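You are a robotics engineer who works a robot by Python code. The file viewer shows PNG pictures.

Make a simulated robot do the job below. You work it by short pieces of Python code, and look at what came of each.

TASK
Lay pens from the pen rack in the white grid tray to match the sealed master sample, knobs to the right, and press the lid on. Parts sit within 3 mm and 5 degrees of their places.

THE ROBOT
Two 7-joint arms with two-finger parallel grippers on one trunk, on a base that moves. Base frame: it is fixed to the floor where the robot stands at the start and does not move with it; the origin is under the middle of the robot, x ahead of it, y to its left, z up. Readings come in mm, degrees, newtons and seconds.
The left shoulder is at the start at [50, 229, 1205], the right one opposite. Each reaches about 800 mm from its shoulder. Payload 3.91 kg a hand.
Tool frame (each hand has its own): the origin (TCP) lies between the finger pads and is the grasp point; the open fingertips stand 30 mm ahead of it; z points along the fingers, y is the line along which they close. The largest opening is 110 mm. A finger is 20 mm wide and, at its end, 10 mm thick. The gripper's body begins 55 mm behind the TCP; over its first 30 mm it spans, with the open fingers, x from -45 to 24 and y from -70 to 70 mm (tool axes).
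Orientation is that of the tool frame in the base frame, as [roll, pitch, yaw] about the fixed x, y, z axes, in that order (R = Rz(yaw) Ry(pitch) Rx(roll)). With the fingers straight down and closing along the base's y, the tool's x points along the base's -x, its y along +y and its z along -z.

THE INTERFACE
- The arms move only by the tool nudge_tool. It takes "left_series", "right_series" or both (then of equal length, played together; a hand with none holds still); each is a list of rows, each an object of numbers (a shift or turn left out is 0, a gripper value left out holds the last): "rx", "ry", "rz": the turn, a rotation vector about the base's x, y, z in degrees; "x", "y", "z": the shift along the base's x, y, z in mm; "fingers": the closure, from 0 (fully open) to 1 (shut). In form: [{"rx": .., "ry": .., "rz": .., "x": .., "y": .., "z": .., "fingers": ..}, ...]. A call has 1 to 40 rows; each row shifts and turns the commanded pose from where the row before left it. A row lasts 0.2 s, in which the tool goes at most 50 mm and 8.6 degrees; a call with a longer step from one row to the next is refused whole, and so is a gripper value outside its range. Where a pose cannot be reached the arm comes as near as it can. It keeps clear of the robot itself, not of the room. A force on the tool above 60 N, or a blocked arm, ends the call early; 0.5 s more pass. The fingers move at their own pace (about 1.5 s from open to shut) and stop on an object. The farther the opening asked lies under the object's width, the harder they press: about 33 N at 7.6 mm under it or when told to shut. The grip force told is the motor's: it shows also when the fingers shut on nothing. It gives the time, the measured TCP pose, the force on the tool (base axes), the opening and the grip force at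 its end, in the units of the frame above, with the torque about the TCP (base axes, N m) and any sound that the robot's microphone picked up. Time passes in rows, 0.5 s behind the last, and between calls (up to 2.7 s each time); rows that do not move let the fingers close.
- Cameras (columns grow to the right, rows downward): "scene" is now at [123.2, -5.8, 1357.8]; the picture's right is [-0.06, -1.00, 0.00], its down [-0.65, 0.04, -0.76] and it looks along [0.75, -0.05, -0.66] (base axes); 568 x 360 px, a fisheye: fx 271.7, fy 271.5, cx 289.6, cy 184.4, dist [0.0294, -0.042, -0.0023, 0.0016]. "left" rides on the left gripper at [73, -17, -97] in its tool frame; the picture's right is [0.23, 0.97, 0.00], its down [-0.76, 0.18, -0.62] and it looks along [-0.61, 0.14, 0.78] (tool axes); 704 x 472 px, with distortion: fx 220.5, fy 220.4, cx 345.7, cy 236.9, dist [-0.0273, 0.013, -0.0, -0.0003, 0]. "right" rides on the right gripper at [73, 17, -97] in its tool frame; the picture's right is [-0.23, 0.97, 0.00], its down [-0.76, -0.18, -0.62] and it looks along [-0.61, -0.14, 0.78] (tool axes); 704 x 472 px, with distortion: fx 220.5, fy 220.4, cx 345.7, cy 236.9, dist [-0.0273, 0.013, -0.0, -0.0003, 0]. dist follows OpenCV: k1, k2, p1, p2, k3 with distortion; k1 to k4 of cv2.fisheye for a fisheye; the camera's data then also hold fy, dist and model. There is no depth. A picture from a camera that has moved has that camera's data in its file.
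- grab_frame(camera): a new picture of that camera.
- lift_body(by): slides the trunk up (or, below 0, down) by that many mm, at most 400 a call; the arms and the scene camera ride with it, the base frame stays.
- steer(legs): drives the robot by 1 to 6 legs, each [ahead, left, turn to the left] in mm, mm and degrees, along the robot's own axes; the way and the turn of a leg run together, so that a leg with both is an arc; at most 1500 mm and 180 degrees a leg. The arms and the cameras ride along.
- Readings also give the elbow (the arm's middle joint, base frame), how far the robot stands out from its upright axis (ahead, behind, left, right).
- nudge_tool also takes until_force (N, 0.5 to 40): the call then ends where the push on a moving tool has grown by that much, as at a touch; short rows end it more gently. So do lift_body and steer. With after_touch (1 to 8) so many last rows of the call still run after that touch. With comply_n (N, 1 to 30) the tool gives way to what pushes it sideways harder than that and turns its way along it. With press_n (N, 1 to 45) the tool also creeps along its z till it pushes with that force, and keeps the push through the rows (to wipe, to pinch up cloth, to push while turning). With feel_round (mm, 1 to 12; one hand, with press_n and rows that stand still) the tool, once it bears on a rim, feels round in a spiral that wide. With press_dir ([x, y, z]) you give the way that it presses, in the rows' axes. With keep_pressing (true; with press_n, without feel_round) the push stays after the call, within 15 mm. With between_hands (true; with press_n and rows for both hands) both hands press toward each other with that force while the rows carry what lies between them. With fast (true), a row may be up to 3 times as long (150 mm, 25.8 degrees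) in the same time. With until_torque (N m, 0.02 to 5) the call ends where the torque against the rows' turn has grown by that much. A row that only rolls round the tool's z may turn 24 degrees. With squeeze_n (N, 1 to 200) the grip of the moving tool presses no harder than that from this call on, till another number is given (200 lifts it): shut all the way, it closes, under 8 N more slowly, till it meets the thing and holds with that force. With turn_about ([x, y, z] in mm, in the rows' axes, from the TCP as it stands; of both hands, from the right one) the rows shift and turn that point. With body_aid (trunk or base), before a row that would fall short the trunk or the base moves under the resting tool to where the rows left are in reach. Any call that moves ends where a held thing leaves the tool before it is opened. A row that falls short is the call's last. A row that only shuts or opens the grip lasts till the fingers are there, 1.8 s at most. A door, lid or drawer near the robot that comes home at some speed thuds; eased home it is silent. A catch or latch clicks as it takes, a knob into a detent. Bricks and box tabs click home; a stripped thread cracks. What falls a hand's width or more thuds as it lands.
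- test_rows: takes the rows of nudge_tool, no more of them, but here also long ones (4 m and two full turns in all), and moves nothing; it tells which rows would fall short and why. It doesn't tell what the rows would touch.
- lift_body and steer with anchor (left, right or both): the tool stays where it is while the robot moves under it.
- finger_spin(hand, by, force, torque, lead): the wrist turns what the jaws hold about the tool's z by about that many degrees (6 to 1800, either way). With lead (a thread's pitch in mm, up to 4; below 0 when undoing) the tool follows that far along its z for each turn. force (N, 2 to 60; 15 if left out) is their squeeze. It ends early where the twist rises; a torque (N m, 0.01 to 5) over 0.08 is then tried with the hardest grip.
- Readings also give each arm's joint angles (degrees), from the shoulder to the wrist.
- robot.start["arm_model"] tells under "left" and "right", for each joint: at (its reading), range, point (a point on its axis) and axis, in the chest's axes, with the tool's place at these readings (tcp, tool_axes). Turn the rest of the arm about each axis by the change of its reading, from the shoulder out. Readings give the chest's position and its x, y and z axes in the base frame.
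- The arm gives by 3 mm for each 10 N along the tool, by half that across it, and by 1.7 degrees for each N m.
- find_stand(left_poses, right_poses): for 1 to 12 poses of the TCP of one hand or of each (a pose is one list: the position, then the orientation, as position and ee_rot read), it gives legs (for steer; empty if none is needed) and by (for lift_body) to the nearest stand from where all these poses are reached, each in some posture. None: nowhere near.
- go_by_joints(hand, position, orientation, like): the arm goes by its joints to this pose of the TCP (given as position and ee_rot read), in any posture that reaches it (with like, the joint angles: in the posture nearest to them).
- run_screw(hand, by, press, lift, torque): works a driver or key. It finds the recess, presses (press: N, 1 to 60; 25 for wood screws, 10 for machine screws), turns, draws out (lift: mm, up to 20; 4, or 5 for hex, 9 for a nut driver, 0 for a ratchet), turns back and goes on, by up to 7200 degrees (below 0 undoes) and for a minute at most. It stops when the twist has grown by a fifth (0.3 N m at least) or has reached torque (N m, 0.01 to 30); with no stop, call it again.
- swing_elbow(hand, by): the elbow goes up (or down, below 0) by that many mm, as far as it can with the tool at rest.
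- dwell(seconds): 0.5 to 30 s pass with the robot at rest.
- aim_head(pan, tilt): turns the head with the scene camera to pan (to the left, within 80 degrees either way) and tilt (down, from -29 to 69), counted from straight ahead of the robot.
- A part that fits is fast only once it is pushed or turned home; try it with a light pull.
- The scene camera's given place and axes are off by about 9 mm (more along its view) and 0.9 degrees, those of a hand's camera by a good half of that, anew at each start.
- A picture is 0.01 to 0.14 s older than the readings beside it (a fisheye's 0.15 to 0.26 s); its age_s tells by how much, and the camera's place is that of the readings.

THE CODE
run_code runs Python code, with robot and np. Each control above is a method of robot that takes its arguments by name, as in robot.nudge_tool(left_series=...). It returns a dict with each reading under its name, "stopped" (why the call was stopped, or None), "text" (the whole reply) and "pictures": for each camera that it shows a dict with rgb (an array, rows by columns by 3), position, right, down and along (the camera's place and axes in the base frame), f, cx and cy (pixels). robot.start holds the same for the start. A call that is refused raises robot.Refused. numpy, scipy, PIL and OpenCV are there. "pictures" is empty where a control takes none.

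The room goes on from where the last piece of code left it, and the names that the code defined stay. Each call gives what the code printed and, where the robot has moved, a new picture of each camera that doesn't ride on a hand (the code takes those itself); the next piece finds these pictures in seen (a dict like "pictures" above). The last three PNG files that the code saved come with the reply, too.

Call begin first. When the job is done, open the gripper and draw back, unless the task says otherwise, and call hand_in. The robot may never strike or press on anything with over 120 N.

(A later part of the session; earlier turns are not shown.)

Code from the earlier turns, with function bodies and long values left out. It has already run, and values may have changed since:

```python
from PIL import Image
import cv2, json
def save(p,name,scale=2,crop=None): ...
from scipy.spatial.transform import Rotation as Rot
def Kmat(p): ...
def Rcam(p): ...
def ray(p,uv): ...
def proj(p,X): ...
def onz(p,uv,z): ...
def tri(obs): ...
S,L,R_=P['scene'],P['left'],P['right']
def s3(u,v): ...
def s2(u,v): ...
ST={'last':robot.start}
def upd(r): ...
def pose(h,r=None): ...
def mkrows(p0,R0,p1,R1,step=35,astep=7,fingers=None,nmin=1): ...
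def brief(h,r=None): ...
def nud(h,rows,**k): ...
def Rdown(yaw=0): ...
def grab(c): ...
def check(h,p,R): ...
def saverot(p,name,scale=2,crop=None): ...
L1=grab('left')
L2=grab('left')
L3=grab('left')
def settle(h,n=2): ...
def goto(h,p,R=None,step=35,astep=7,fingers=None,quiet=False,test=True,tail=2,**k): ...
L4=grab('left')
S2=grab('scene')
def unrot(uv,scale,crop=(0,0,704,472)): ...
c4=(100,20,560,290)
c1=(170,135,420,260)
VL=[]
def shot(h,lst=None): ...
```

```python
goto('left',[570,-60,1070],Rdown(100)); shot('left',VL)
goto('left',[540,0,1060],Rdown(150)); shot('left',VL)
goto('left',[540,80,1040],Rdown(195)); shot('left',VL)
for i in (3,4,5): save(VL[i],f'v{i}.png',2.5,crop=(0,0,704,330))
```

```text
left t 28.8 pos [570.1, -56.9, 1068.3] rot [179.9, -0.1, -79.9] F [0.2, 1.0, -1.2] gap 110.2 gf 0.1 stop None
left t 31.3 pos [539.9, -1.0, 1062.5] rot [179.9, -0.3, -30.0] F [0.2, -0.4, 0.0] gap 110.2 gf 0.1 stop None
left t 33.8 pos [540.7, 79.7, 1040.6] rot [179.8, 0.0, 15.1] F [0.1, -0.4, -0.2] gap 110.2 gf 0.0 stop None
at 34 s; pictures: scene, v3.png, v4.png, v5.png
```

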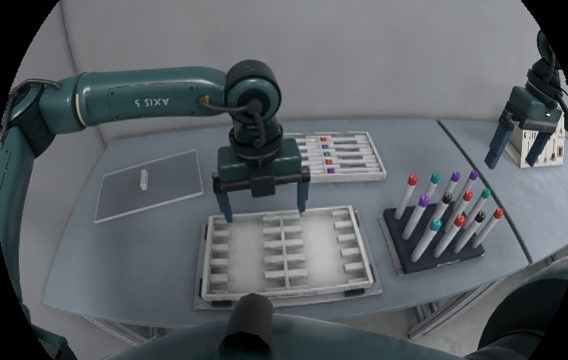

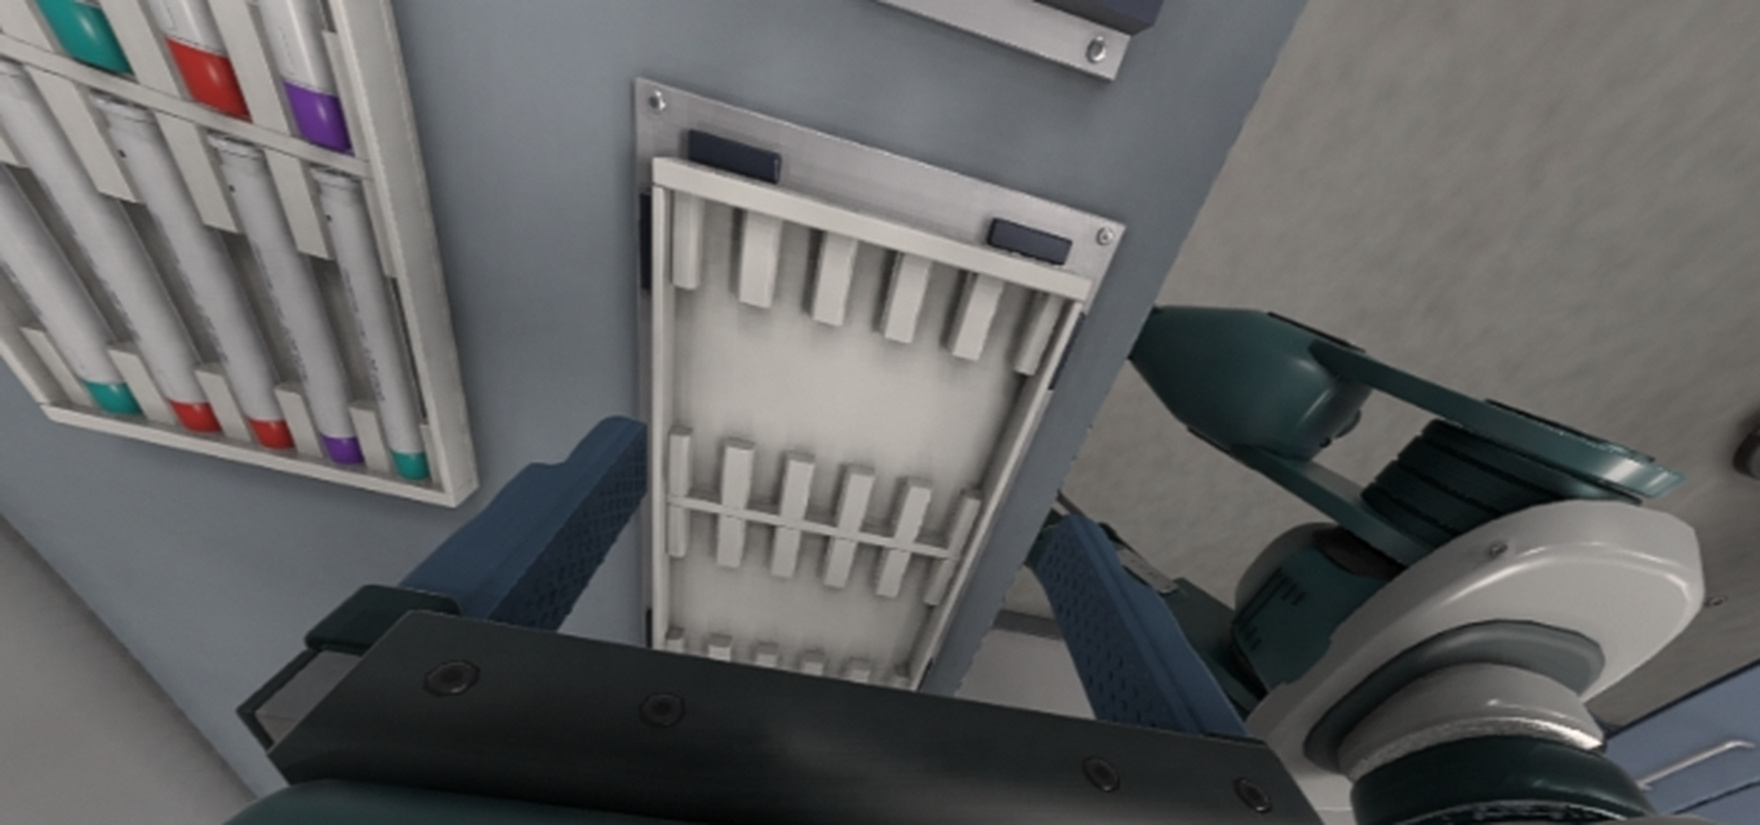

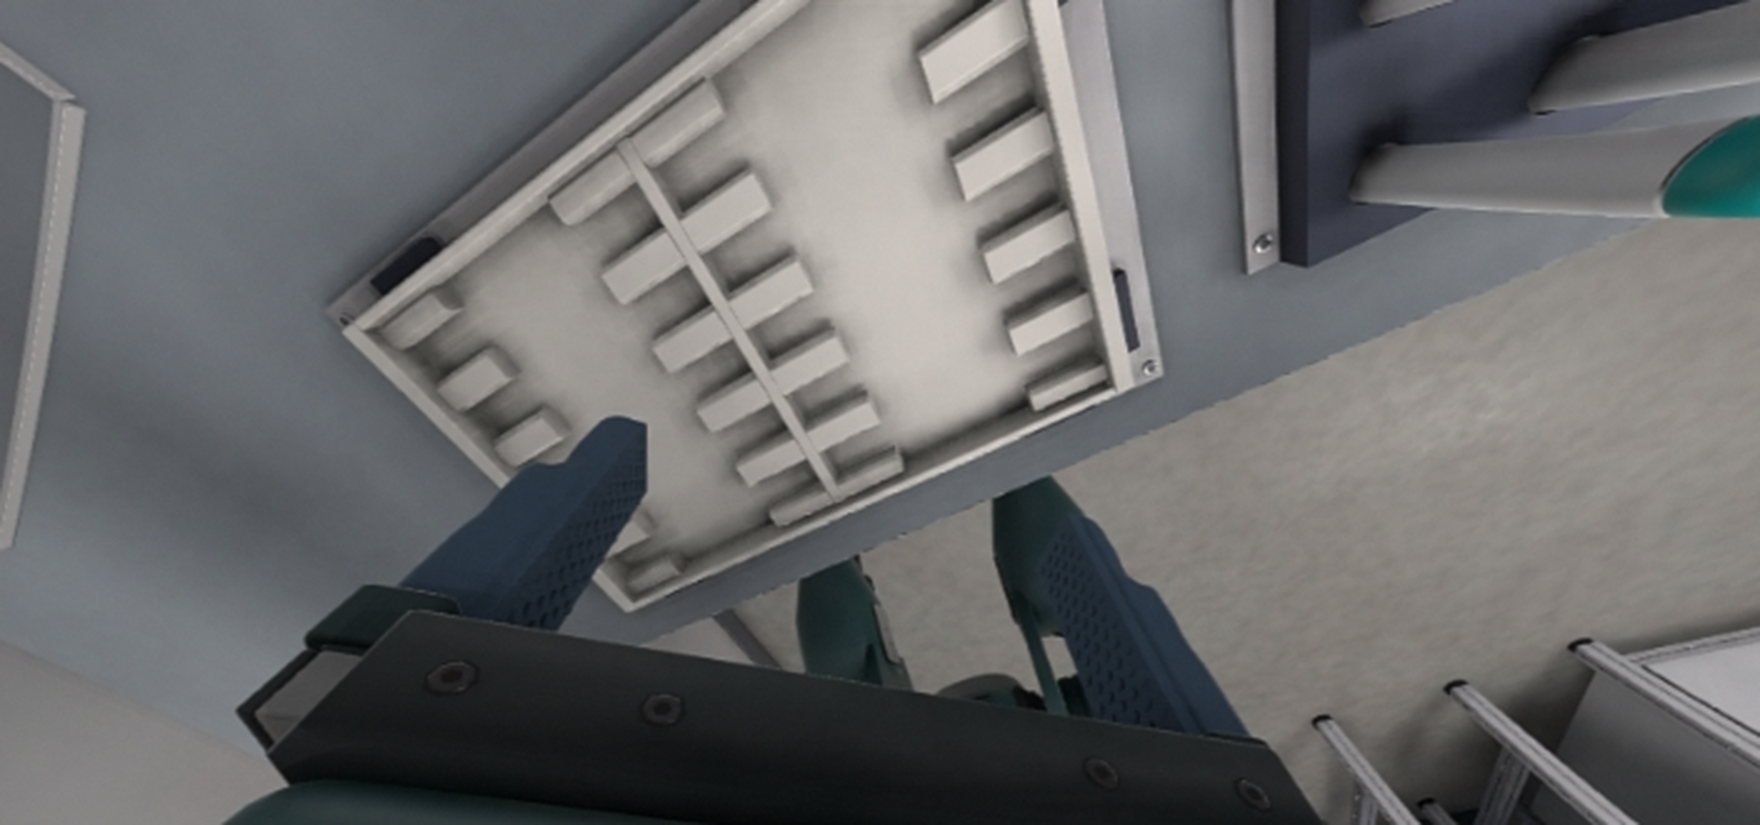

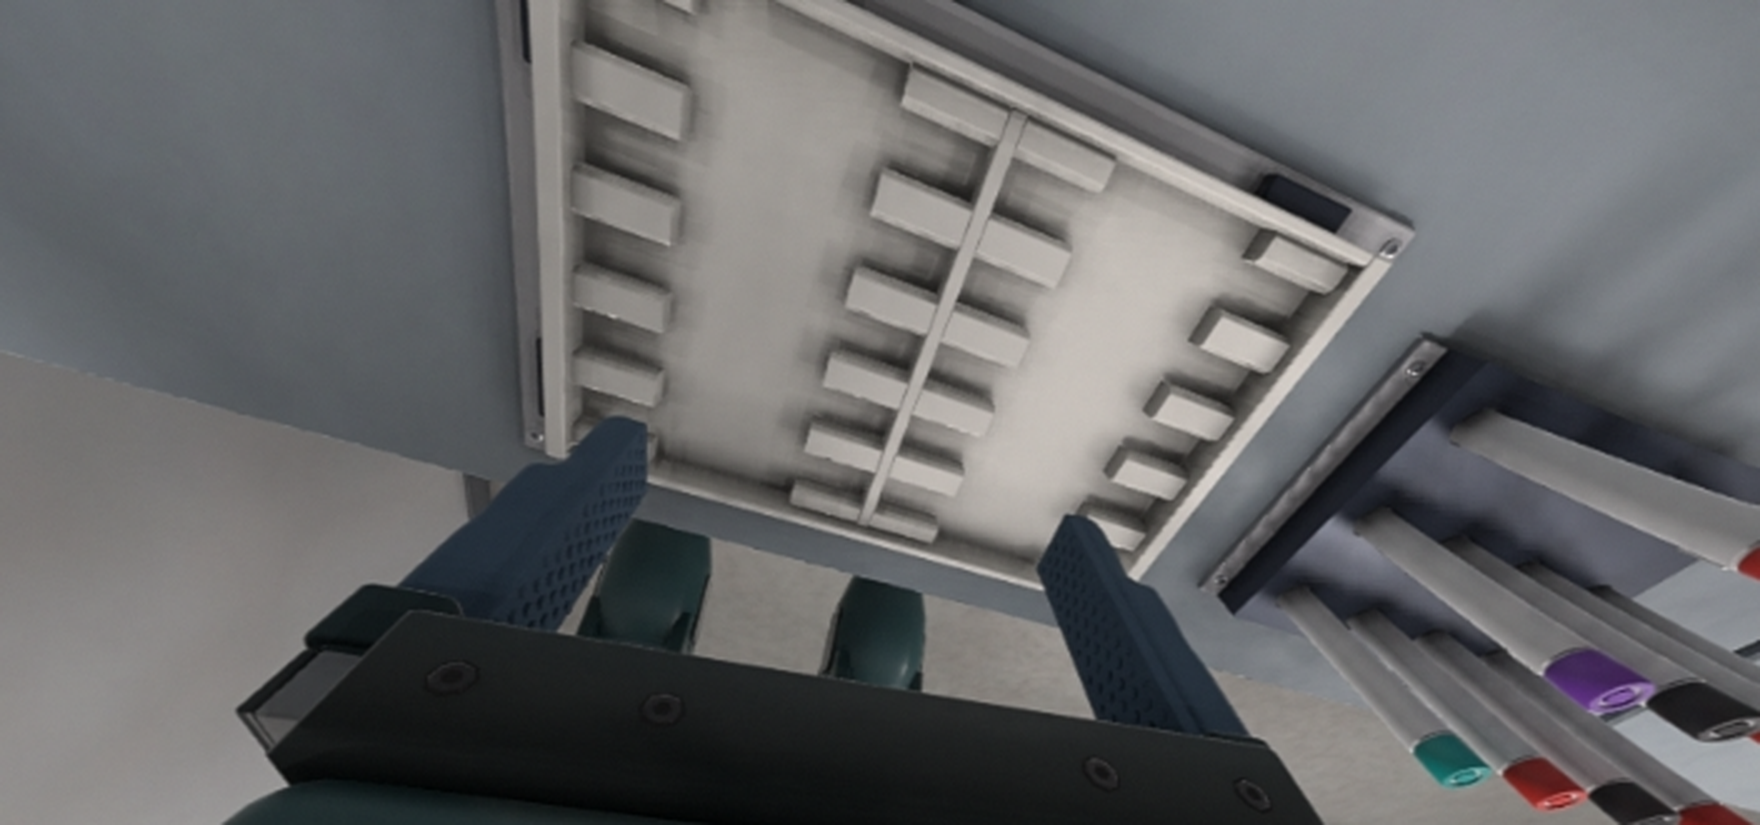

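```python
from scipy.optimize import least_squares
def s25(u,v): return ((u+.5)/2.5-.5,(v+.5)/2.5-.5)
pk=[dict(sNL=(1438,51),sFR=(533,376),rFL=(399,277),cFR=(543,388),cFL=(1142,517),dF=(871,440)),
dict(sFR=(401,36),cFR=(412,67),cFL=(876,628),dF=(724,417),dN=(1055,201)),
dict(cNL=(959,546),dF=(658,139),dN=(1056,250)),
dict(sFR=(657,101),sNR=(1105,236),rNL=(1096,49),cFR=(653,157),cNR=(1090,283),dF=(667,498),dN=(948,554)),
dict(sNR=(1150,368),rNL=(1263,243),cFL=(343,330),cNL=(629,611),cNR=(1135,387),dF=(622,145),dN=(838,496)),
dict(sFR=(1390,248),sNL=(536,438),rFL=(1416,369),rNL=(1221,581),cNL=(547,456),cFR=(1393,262),dF=(1019,113),dN=(864,521))]
OBS=[(VL[i],n,s25(*uv)) for i,d in enumerate(pk) for n,uv in d.items()]
OBS2=[(L2,n,unrot(uv,2.5)) for n,uv in dict(sNL=(426,1122),rNL=(1406,1087),rFL=(1281,769),cFL=(619,674),cNL=(438,1105),cNR=(1288,1174)).items()]
OBS2+=[(L3,n,unrot(uv,2.5)) for n,uv in dict(sNL=(488,711),sNR=(1296,920),rNL=(1413,869),cNL=(511,672),cNR=(1283,864)).items()]
OBS2+=[(L,n,s2(*uv)) for n,uv in dict(sNR=(435,177),sNL=(920,209),rNL=(374,227),cNR=(448,195),cNL=(908,225),cFL=(835,445)).items()]
def corr(p,c):
    q=dict(p); Rc=Rcam(p); Rn=Rc@Rot.from_rotvec(c[3:6],degrees=True).as_matrix()
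    q['position']=np.array(p['position'])+Rc@c[:3]; q['right'],q['down'],q['along']=Rn.T
    return q
def BA(OBS,prior=(4,4,5,.5,.5,.5),verbose=True):
    names=sorted({n for _,n,_ in OBS})
    X0=np.array([tri([(p,uv) for p,m,uv in OBS if m==n])[0] for n in names])
    def f(x):
        c=x[:6];X=x[6:].reshape(-1,3)
        return np.r_[np.concatenate([(proj(corr(p,c),X[names.index(n)])-uv)/0.6 for p,n,uv in OBS]),c/np.array(prior)]
    s=least_squares(f,np.r_[np.zeros(6),X0.ravel()],loss='soft_l1')
    c=s.x[:6];X=dict(zip(names,s.x[6:].reshape(-1,3)))
    res=s.fun[:-6].reshape(-1,2)*0.6
    cov=np.linalg.inv(s.jac.T@s.jac)
    if verbose:
        print('c',np.round(c,2).tolist(),'sd',np.round(np.sqrt(np.diag(cov))[:6],2).tolist(),'rms',np.sqrt((res**2).mean()),'max',np.abs(res).max())
        for n in names: print(n,X[n])
    return c,X,res
cL,XL,res=BA(OBS)
cL2,XL2,res2=BA(OBS+OBS2)
```

```text
c [0.17, 1.53, 2.66, 0.1, 0.13, -0.2] sd [1.01, 3.36, 4.18, 0.23, 0.18, 0.15] rms 0.6568677476969979 max 3.614488028400899
cFL [620.8 230.7 878.2]
cFR [679.2 -92.7 878.8]
cNL [422.9 199.9 872.3]
cNR [ 486.7 -126.4  882.2]
dF [644.5  69.  869.2]
dN [463.3  36.5 868.4]
rFL [ 665.  -170.6  852.9]
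rNL [ 525.5 -197.4  850.5]
sFR [ 689.7 -109.1  850.7]
sNL [416.3 213.6 851.4]
sNR [ 480.6 -146.1  850.9]
c [-0.19, 3.29, -2.39, -0.29, 0.16, -0.11] sd [0.84, 2.86, 2.65, 0.2, 0.14, 0.13] rms 0.7317897631736724 max 3.6005130358943234
cFL [620.9 231.6 882.5]
cFR [679.  -92.6 884.3]
cNL [426.6 197.2 883.7]
cNR [ 484.6 -127.   884.6]
dF [644.3  69.  875. ]
dN [463.5  36.6 875. ]
rFL [ 664.9 -171.8  857.4]
rNL [ 525.2 -196.7  857.4]
sFR [ 689.4 -108.7  856.4]
sNL [416.4 213.5 856.6]
sNR [ 480.6 -145.5  857.1]
at 34 s; pictures: none, as the robot has not moved
```

```python
TC=np.array([553.5,52.7,0]); TY=10.2
def T(a,b,z):
    t=np.radians(TY); return np.array([TC[0]+a*np.cos(t)-b*np.sin(t),TC[1]+a*np.sin(t)+b*np.cos(t),z])
def toT(X):
    t=np.radians(TY); d=np.array(X,float)-TC; return np.array([d[0]*np.cos(t)+d[1]*np.sin(t),-d[0]*np.sin(t)+d[1]*np.cos(t),d[2]])
def fine(h,p,R,tol=0.4,n=4,quiet=False):
    for i in range(n):
        p0,R0=pose(h); e=np.linalg.norm(p-p0); a=np.degrees((R*R0.inv()).magnitude())
        if e<tol and a<0.25: break
        goto(h,p,R,quiet=True,test=False)
    p0,R0=pose(h)
    if not quiet: print(h,'fine err',p0-p,np.round((R0*R.inv()).as_rotvec(degrees=True),2).tolist(),'iters',i)
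def touch(h,d,dist,f=3,step=1.0):
    d=np.array(d,float);d/=np.linalg.norm(d); n=int(np.ceil(dist/step))
    r=nud(h,[dict(x=float(d[0]*step),y=float(d[1]*step),z=float(d[2]*step))]*n,until_force=f)
    brief(h); return r
RP=Rdown(90+TY)
goto('left',T(0,78,1000),RP,fingers=1.0)
shot('left',VL)
goto('left',T(0,78,935),RP); fine('left',T(0,78,915),RP)
shot('left',VL)
r=touch('left',[0,0,-1],35,f=3)
r=upd(robot.dwell(seconds=0.5)); brief('left'); print(r['left_mean force'])
p=shot('left',VL); save(p,'a.png',2.5,crop=(0,0,704,330))
```

```text
left t 37.5 pos [539.0, 130.7, 999.0] rot [-179.9, 0.0, -79.8] F [-0.1, -0.1, -0.3] gap 0.0 gf 23.8 stop None
left t 38.9 pos [537.4, 129.7, 937.2] rot [-179.9, -0.1, -79.6] F [-1.1, -0.5, 0.1] gap 0.0 gf 23.8 stop None
left fine err [ 0.4 -0.7  0.1] [-0.49, -0.09, -0.4] iters 3
left t 47.7 pos [540.4, 129.2, 892.8] rot [180.0, -0.4, -80.2] F [-0.4, 0.0, -0.5] gap 0.0 gf 23.6 stop stopped in row 25 (left hand): the force on the tool changed by as much as was asked; the commanded pose now lies on the row's line, as far along as the tool got
left t 48.2 pos [538.7, 127.9, 893.1] rot [180.0, -0.5, -80.2] F [-0.8, -0.5, -0.2] gap 0.0 gf 23.4 stop None
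[0.23, -0.23, 0.15]
at 49 s; pictures: scene, a.png
```

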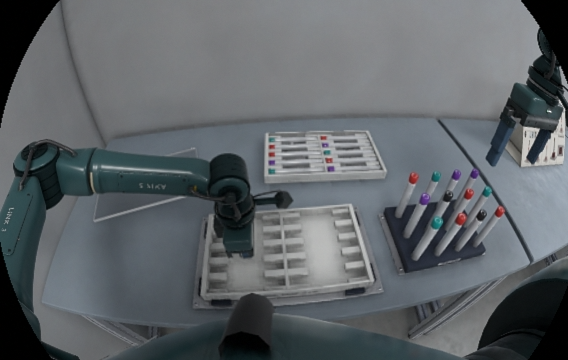

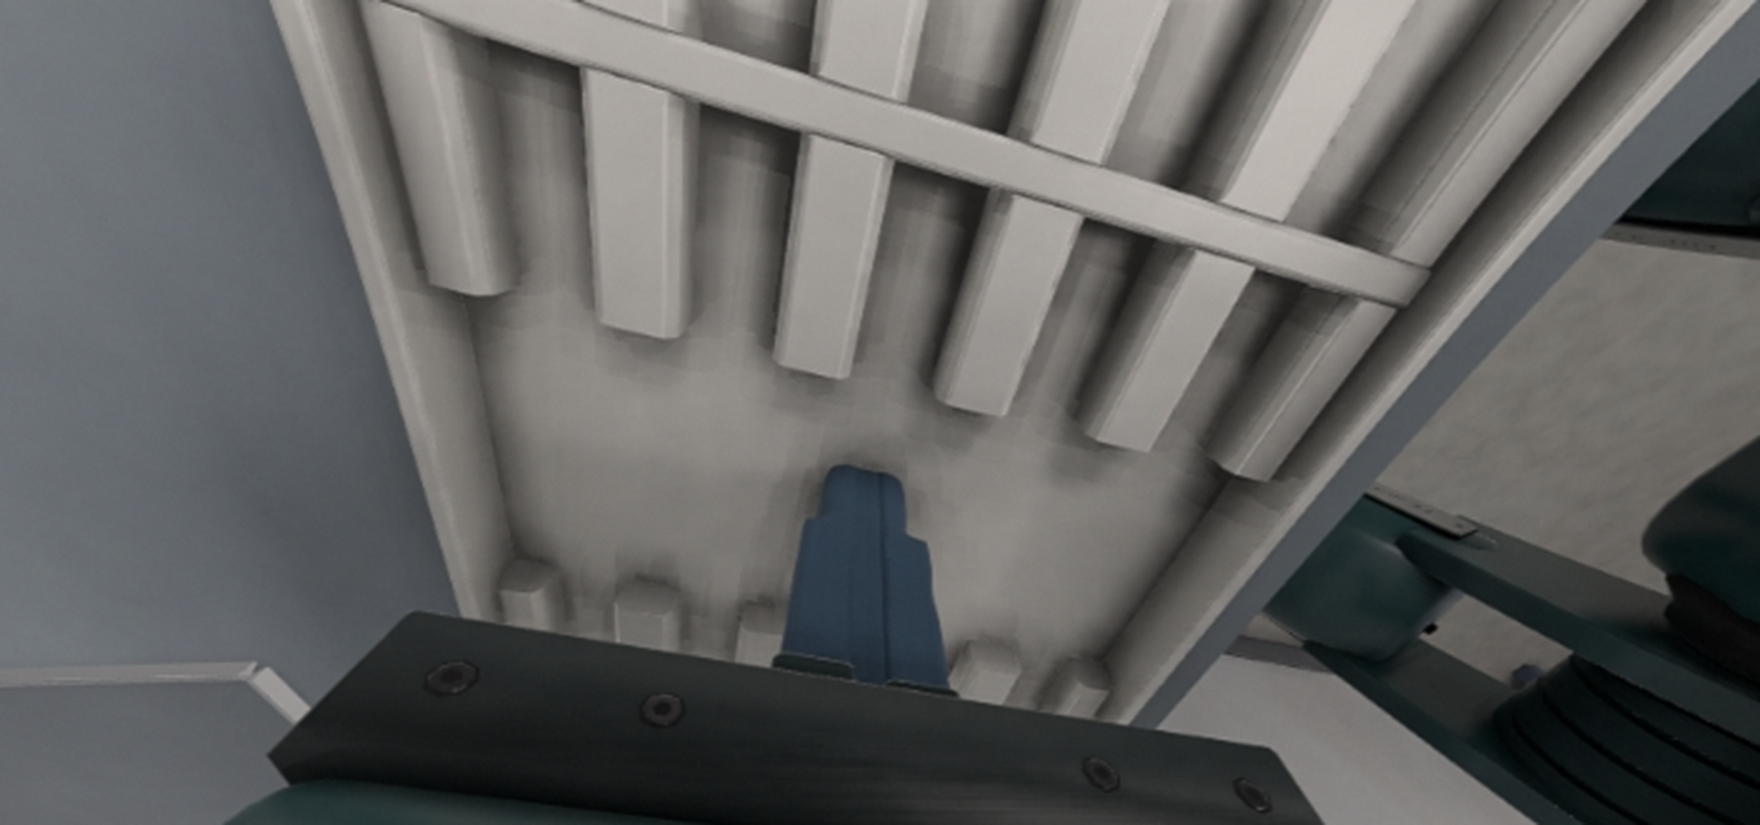

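```python
for i in range(3):
    r=upd(robot.dwell(seconds=1)); brief('left'); print(r['chest position'])
goto('left',T(0,78,990),RP,fingers=0)
def Rtilt(yaw,tilt):  # tilt>0: fingers lean away from camera side
    return Rot.from_euler('z',yaw,degrees=True)*Rot.from_euler('y',-tilt,degrees=True)*Rdown(0)
goto('left',T(0,-40,1010),Rtilt(90+TY,-25)); shot('left',VL)
goto('left',T(-20,-90,985),Rtilt(60+TY,15)); shot('left',VL)
goto('left',T(-60,0,1000),Rtilt(TY,-15)); shot('left',VL)
print(len(VL))
for i in (9,10,11): save(VL[i],f'v{i}.png',2.5,crop=(0,0,704,330))
```

```text
left t 49.7 pos [538.7, 127.9, 893.1] rot [-180.0, -0.6, -80.2] F [0.5, 0.3, -0.4] gap 0.0 gf 23.8 stop None
[151.8, 6.1, 1200.7]
left t 50.7 pos [538.7, 127.9, 893.1] rot [-180.0, -0.6, -80.2] F [0.7, -0.2, 0.0] gap 0.0 gf 23.7 stop None
[151.8, 6.1, 1200.7]
left t 51.7 pos [538.7, 127.9, 893.1] rot [-180.0, -0.6, -80.2] F [0.0, -0.2, 0.7] gap 0.0 gf 23.3 stop None
[151.8, 6.1, 1200.7]
left t 53.2 pos [538.4, 134.1, 990.3] rot [179.9, 0.1, -79.8] F [-0.3, -1.2, 0.3] gap 104.6 gf 1.2 stop None
left t 54.6 pos [563.5, 9.5, 1007.9] rot [179.8, -24.8, -79.7] F [0.5, 0.4, 0.2] gap 110.0 gf 0.2 stop None
left t 57.4 pos [548.7, -39.1, 987.1] rot [-180.0, 14.9, -109.6] F [0.6, 0.3, 0.2] gap 110.0 gf 0.0 stop None
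left t 60.4 pos [494.9, 42.5, 1000.0] rot [-179.9, -15.0, -170.0] F [-0.1, -0.9, 0.0] gap 110.0 gf 0.0 stop None
12
at 61 s; pictures: scene, v9.png, v10.png, v11.png
```

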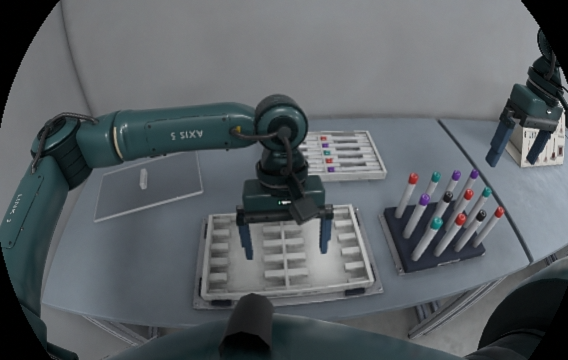

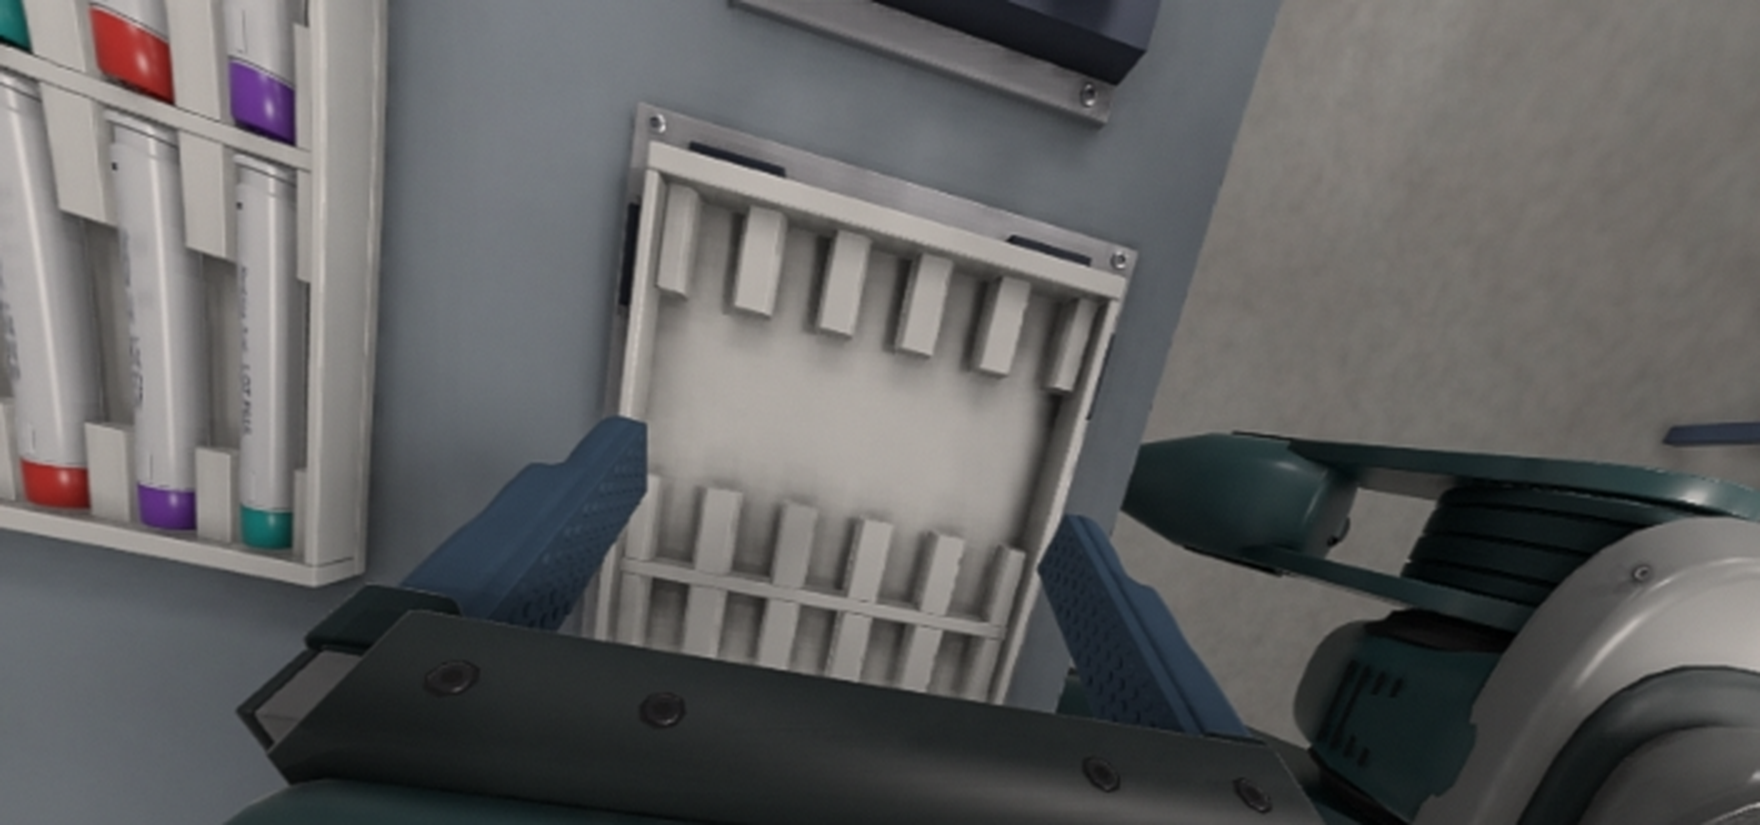

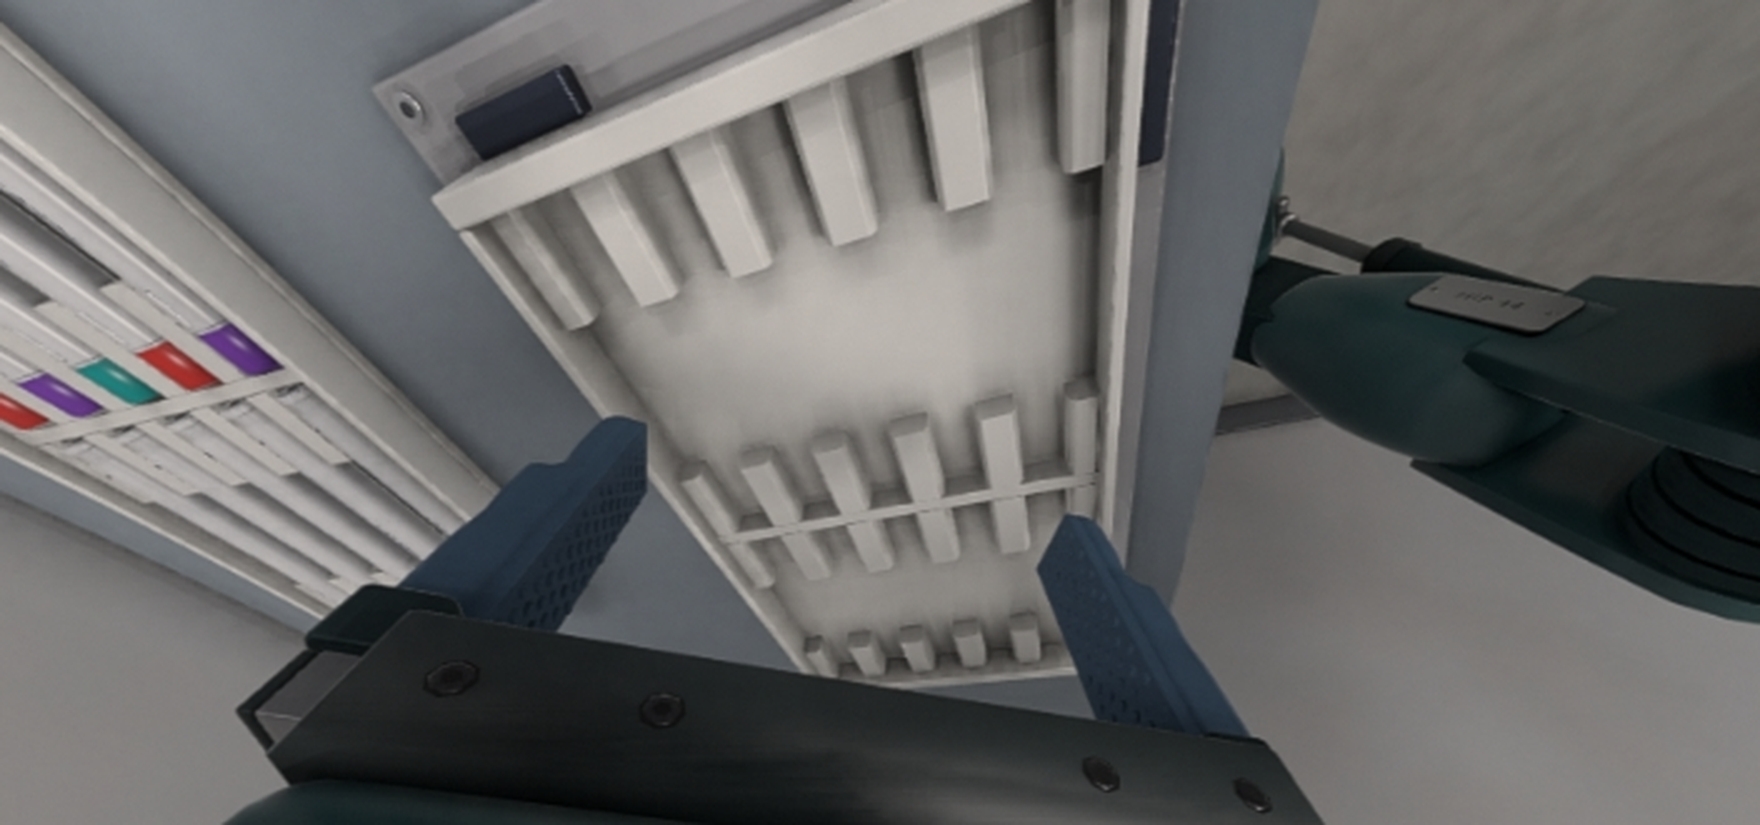

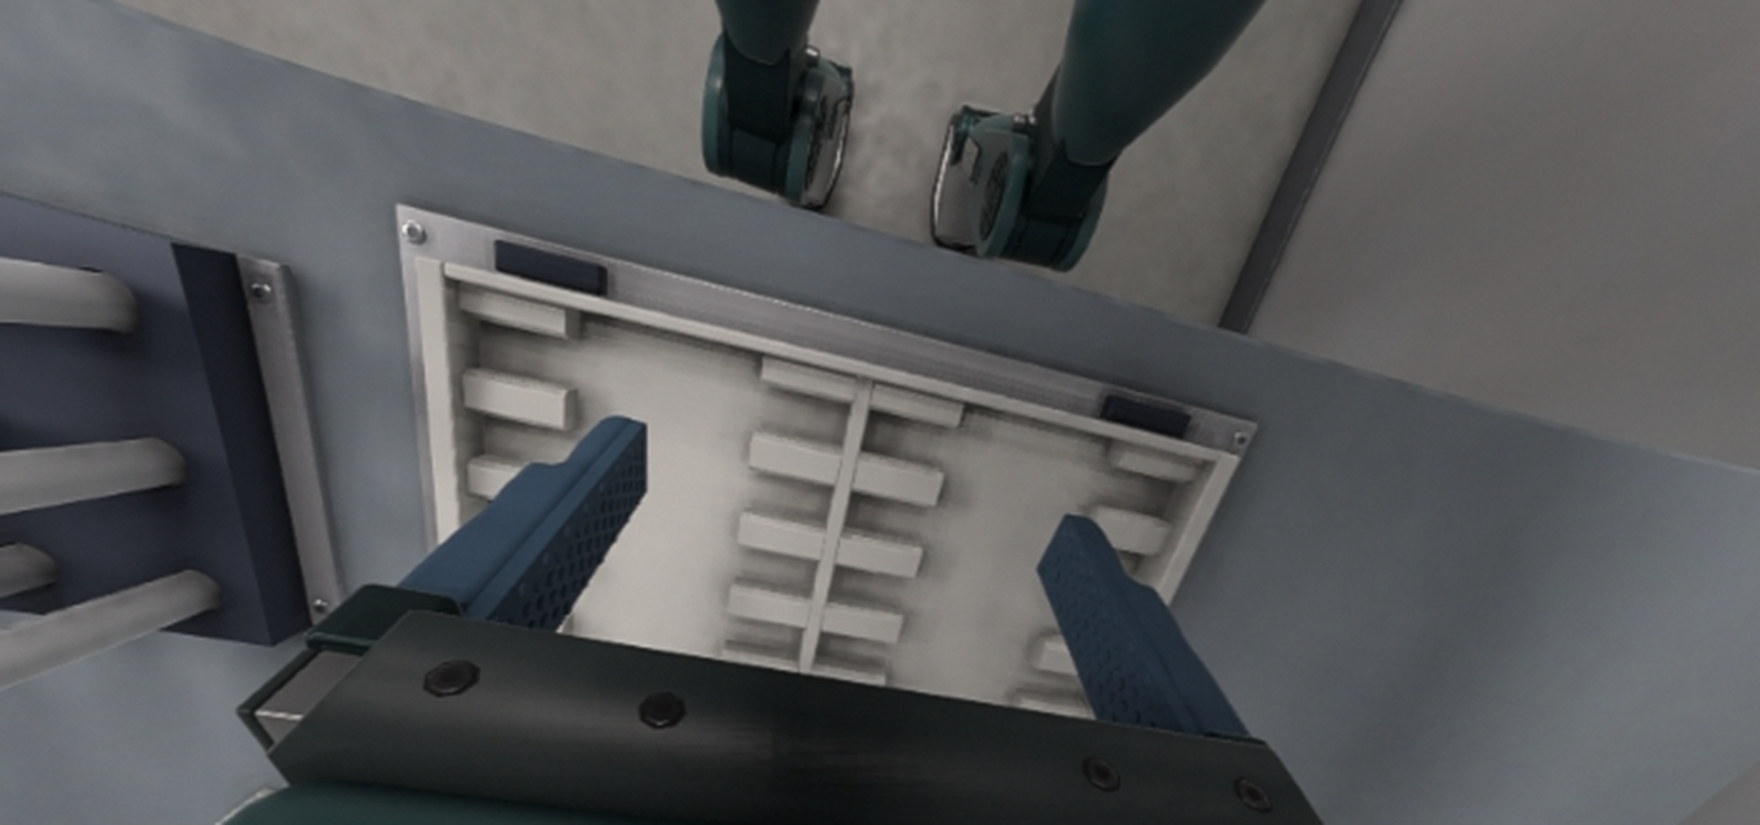

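```python
pk2={9:dict(sFR=(657,123),sNR=(1120,260),rNL=(1089,94),cFR=(650,141),cNR=(1126,277),dF=(623,566),dN=(1001,632)),
10:dict(sFR=(407,105),cFR=(432,199),dF=(724,538),dN=(1097,479)),
11:dict(sNR=(413,231),sNL=(1240,439),rNL=(261,291),rFL=(320,605),cNR=(417,258),cNL=(1241,457),dN=(866,379)),8:dict(dN=(1420,286))}
OBS3=[(VL[i],n,s25(*uv)) for i,d in pk2.items() for n,uv in d.items()]
cL,XL,res=BA(OBS+OBS2+OBS3)
allo=OBS+OBS2+OBS3
for o,e in zip(allo,res):
    if np.abs(e).max()>1.3: print(o[1],[i for i,v in enumerate(VL) if v is o[0]],e)
def totool(p,X):
    t,R=p['tool']; return R.inv().apply(np.array(X)-t)
def toolray_on(p,uv,axis,val):
    t,R=p['tool']; o=R.inv().apply(p['position']-t); d=R.inv().apply(ray(p,uv)); return o+d*(val-o[axis])/d[axis]
q=corr(VL[11],cL)
print('cam in tool',totool(q,q['position']))
for uv in [(645,423),(647,490),(1068,514),(1038,568)]: print(toolray_on(q,s25(*uv),2,30))
q=corr(VL[8],cL)
for uv in [(879,474),(883,560),(886,680)]: print(toolray_on(q,s25(*uv),1,0))
```

```text
c [0.51, 2.47, -2.5, -0.43, 0.02, -0.06] sd [0.65, 0.57, 0.58, 0.1, 0.11, 0.1] rms 0.76651899583606 max 3.89442090321279
cFL [621.3 231.7 882.1]
cFR [678.7 -92.5 884.7]
cNL [427.1 197.6 884.3]
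cNR [ 484.5 -127.   883.6]
dF [644.2  68.9 875.4]
dN [463.6  36.6 878. ]
rFL [ 665.1 -174.5  854. ]
rNL [ 524.6 -196.7  856.6]
sFR [ 688.9 -108.7  856.9]
sNL [417.  213.8 856.7]
sNR [ 480.1 -145.4  856.4]
rFL [0] [-1.3 -1.7]
dF [1] [0.3 1.4]
dN [2] [-1.1  1.3]
dN [3] [3.9 1.2]
dF [4] [-0.7 -1.5]
dN [4] [0.1 1.5]
cNL [] [2.2 0.1]
sNL [] [-1.5 -0.5]
cFL [] [1.3 0.4]
sFR [10] [ 1.5 -0.4]
dN [11] [-0.2  2.2]
cam in tool [  72.2  -17.8 -100.2]
[  9.3 -58.2  30. ]
[ -9.4 -57.9  30. ]
[ 9.2 54.1 30. ]
[-9.7 53.8 30. ]
[13.8  0.  19.5]
[ 14.1   0.  -16.1]
[ 12.9   0.  -45.2]
at 61 s; pictures: none, as the robot has not moved
```

```python
def BA(OBS,FING=[],prior=(4,4,5,.5,.5,.5),verbose=True,fixed={}):
    names=sorted({n for _,n,_ in OBS})
    X0=np.array([fixed[n] if n in fixed else tri([(p,uv) for p,m,uv in OBS if m==n])[0] for n in names])
    def f(x):
        c=x[:6];hw,dg=x[6:8];X=x[8:].reshape(-1,3)
        out=[(proj(corr(p,c),X[names.index(n)])-uv)/0.6 for p,n,uv in OBS]
        for p,(sx,sy,z),uv in FING:
            t,R=p['tool']; Xt=np.array([sx*hw,sy*(p['gap']/2+dg),z])
            out.append((proj(corr(p,c),t+R.apply(Xt))-uv)/0.35)
        ex=[(X[names.index(n)]-v)/0.7 for n,v in fixed.items() if n in names]
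        return np.r_[np.concatenate(out),c/np.array(prior),(hw-9.5)/1,dg/0.7,np.ravel(ex)]
    s=least_squares(f,np.r_[np.zeros(6),9.5,0,X0.ravel()],loss='soft_l1')
    c=s.x[:6];X=dict(zip(names,s.x[8:].reshape(-1,3)))
    res=s.fun[:2*len(OBS)].reshape(-1,2)*0.6
    cov=np.linalg.inv(s.jac.T@s.jac)
    if verbose:
        print('c',np.round(c,2).tolist(),'hw,dg',s.x[6:8],'sd',np.round(np.sqrt(np.diag(cov))[:6],2).tolist(),'rms',np.sqrt((res**2).mean()),'max',np.abs(res).max())
        print('fing res',s.fun[2*len(OBS):2*len(OBS)+2*len(FING)]*0.35)
        for n in names: print(n,X[n],toT(X[n]))
    return c,X,res
save(VL[9],'a.png',12,crop=(220,155,280,215)); save(VL[9],'b.png',12,crop=(400,190,460,250)); save(VL[6],'c.png',10,crop=(305,170,385,280))
```

```text
at 61 s; pictures: a.png, b.png, c.png
```

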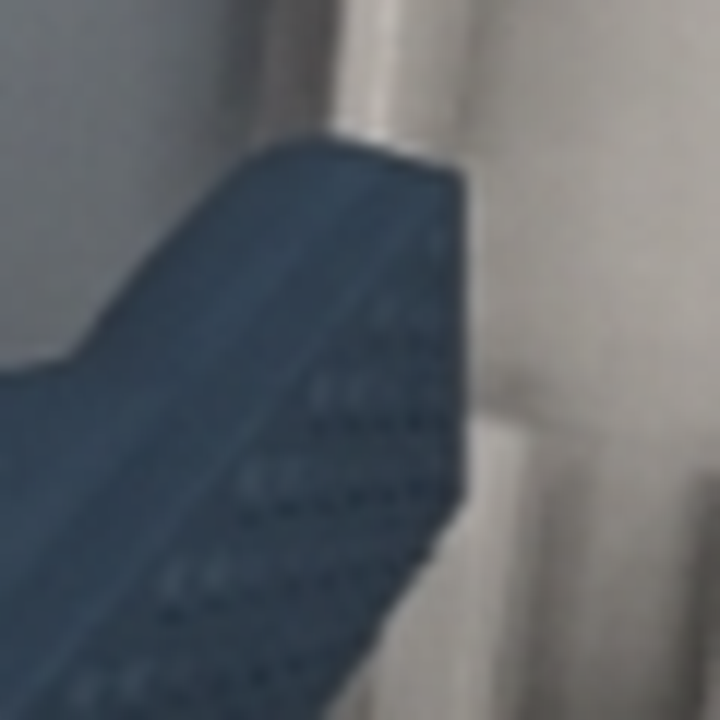

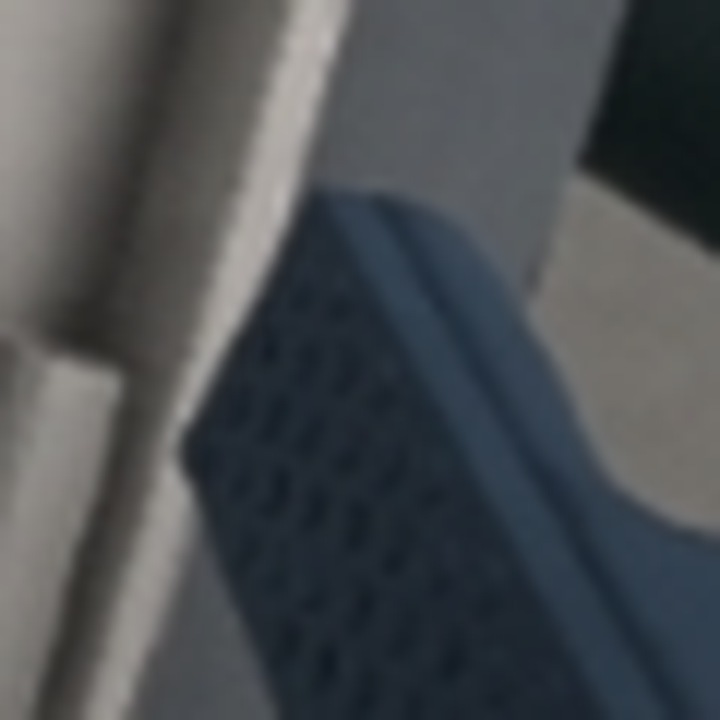

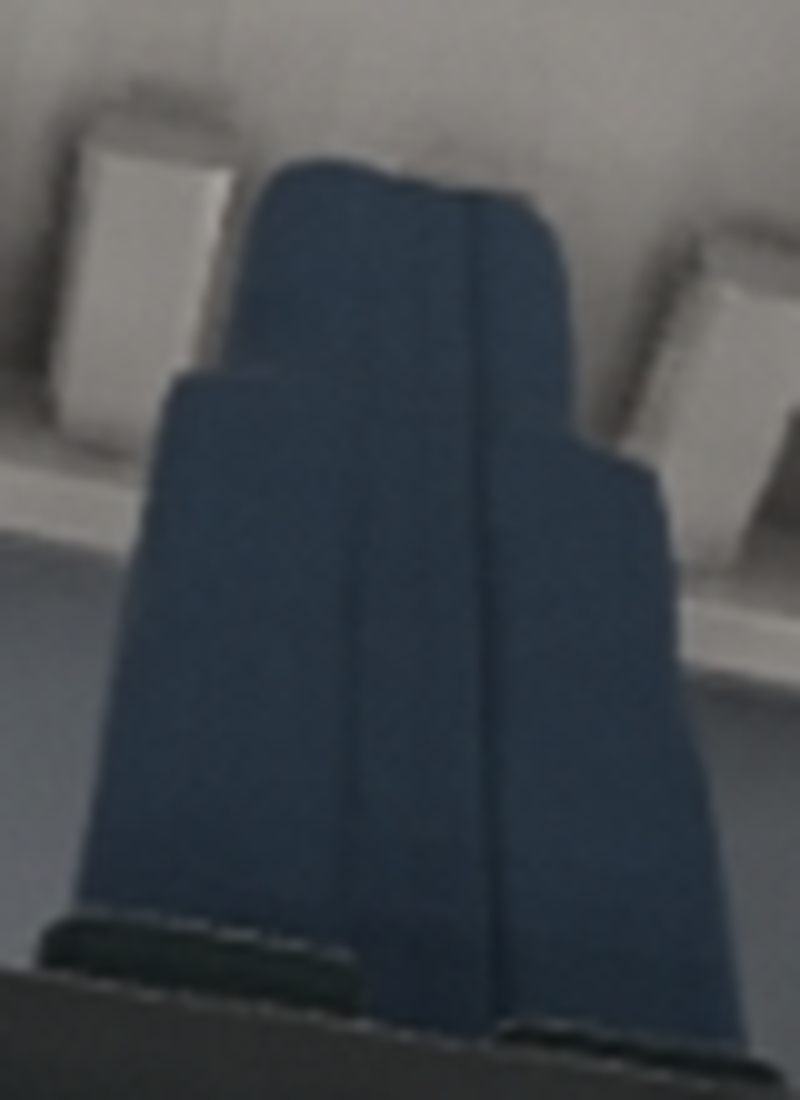

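```python
def uncrop(uv,scale,crop): return (crop[0]+(uv[0]+.5)/scale-.5,crop[1]+(uv[1]+.5)/scale-.5)
ca=(220,155);cb=(400,190)
FL=[(VL[9],(1,-1,30),uncrop((468,173),12,ca)),(VL[9],(-1,-1,30),uncrop((468,500),12,ca)),(VL[9],(1,1,30),uncrop((310,185),12,cb)),(VL[9],(-1,1,30),uncrop((178,452),12,cb))]
allo=[o for o in OBS+OBS2+OBS3 if not(o[0] is VL[3] and o[1]=='dN')]
cL,XL,res=BA(allo,FL)
def ortho(p,z,ar=(-110,110),br=(-180,180),res=0.25):
    a=np.arange(ar[1],ar[0],-res);b=np.arange(br[1],br[0],-res)
    B,A=np.meshgrid(b,a); t=np.radians(TY)
    X=np.stack([TC[0]+A*np.cos(t)-B*np.sin(t),TC[1]+A*np.sin(t)+B*np.cos(t),np.full(A.shape,z)],-1).reshape(-1,3)
    c=(X-p['position'])@Rcam(p); x=c[:,0]/c[:,2];y=c[:,1]/c[:,2]; r2=x*x+y*y
    if p['model']=='fisheye':
        r=np.sqrt(r2);th=np.arctan(r);k=p['dist'];s=th*(1+k[0]*th**2+k[1]*th**4+k[2]*th**6+k[3]*th**8)/np.maximum(r,1e-9);xd=x*s;yd=y*s
    else:
        k1,k2,p1,p2,k3=p['dist'];s=1+k1*r2+k2*r2**2+k3*r2**3
        xd=x*s+2*p1*x*y+p2*(r2+2*x*x);yd=y*s+p1*(r2+2*y*y)+2*p2*x*y
    u=p['f']*xd+p['cx'];v=p['fy']*yd+p['cy'];u[c[:,2]<=1]=-99
    return cv2.remap(p['rgb'],u.reshape(A.shape).astype('f4'),v.reshape(A.shape).astype('f4'),cv2.INTER_CUBIC)
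def grid(im,ar=(-110,110),br=(-180,180),res=0.25,st=20):
    im=im.copy()
    for a in range(int(np.ceil(ar[0]/st))*st,int(ar[1]),st):
        y=int(round((ar[1]-a)/res)); cv2.line(im,(0,y),(12,y),(255,255,0),1); cv2.putText(im,str(a),(14,y+4),0,.4,(255,255,0),1)
    for b in range(int(np.ceil(br[0]/st))*st,int(br[1]),st):
        x=int(round((br[1]-b)/res)); cv2.line(im,(x,0),(x,12),(255,255,0),1); cv2.putText(im,str(b),(x-10,24),0,.4,(255,255,0),1)
    return im
for n,i in zip('abc',(0,5,2)):
    Image.fromarray(grid(ortho(corr(VL[i],cL),876))).save(n+'.png')
```

```text
c [3.3, 2.12, -2.41, -0.48, -0.34, -0.22] hw,dg [9.7 1.1] sd [0.33, 0.27, 0.58, 0.08, 0.07, 0.08] rms 0.7516107778591626 max 2.2693857157006505
fing res [ 0.1  0.1  0.6  0.   0.8 -0.2  0.2 -0.4]
cFL [621.6 232.5 881.3] [ 98.8 164.9 881.3]
cFR [678.2 -92.6 884.3] [  97.  -165.1  884.3]
cNL [427.2 197.6 883.9] [-98.7 165.  883.9]
cNR [ 484.2 -126.8  883.5] [-100.  -164.4  883.5]
dF [643.7  68.6 875.9] [ 91.6  -0.4 875.9]
dN [462.9  36.2 878.5] [-92.1  -0.2 878.5]
rFL [ 664.4 -173.4  855.3] [  69.1 -242.2  855.3]
rNL [ 524.3 -196.6  856.8] [ -72.9 -240.1  856.8]
sFR [ 688.5 -109.   856.5] [ 104.2 -183.1  856.5]
sNL [417.2 213.8 855.9] [-105.6  182.7  855.9]
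sNR [ 479.8 -145.4  856.2] [-107.6 -181.9  856.2]
at 61 s; pictures: a.png, b.png, c.png
```

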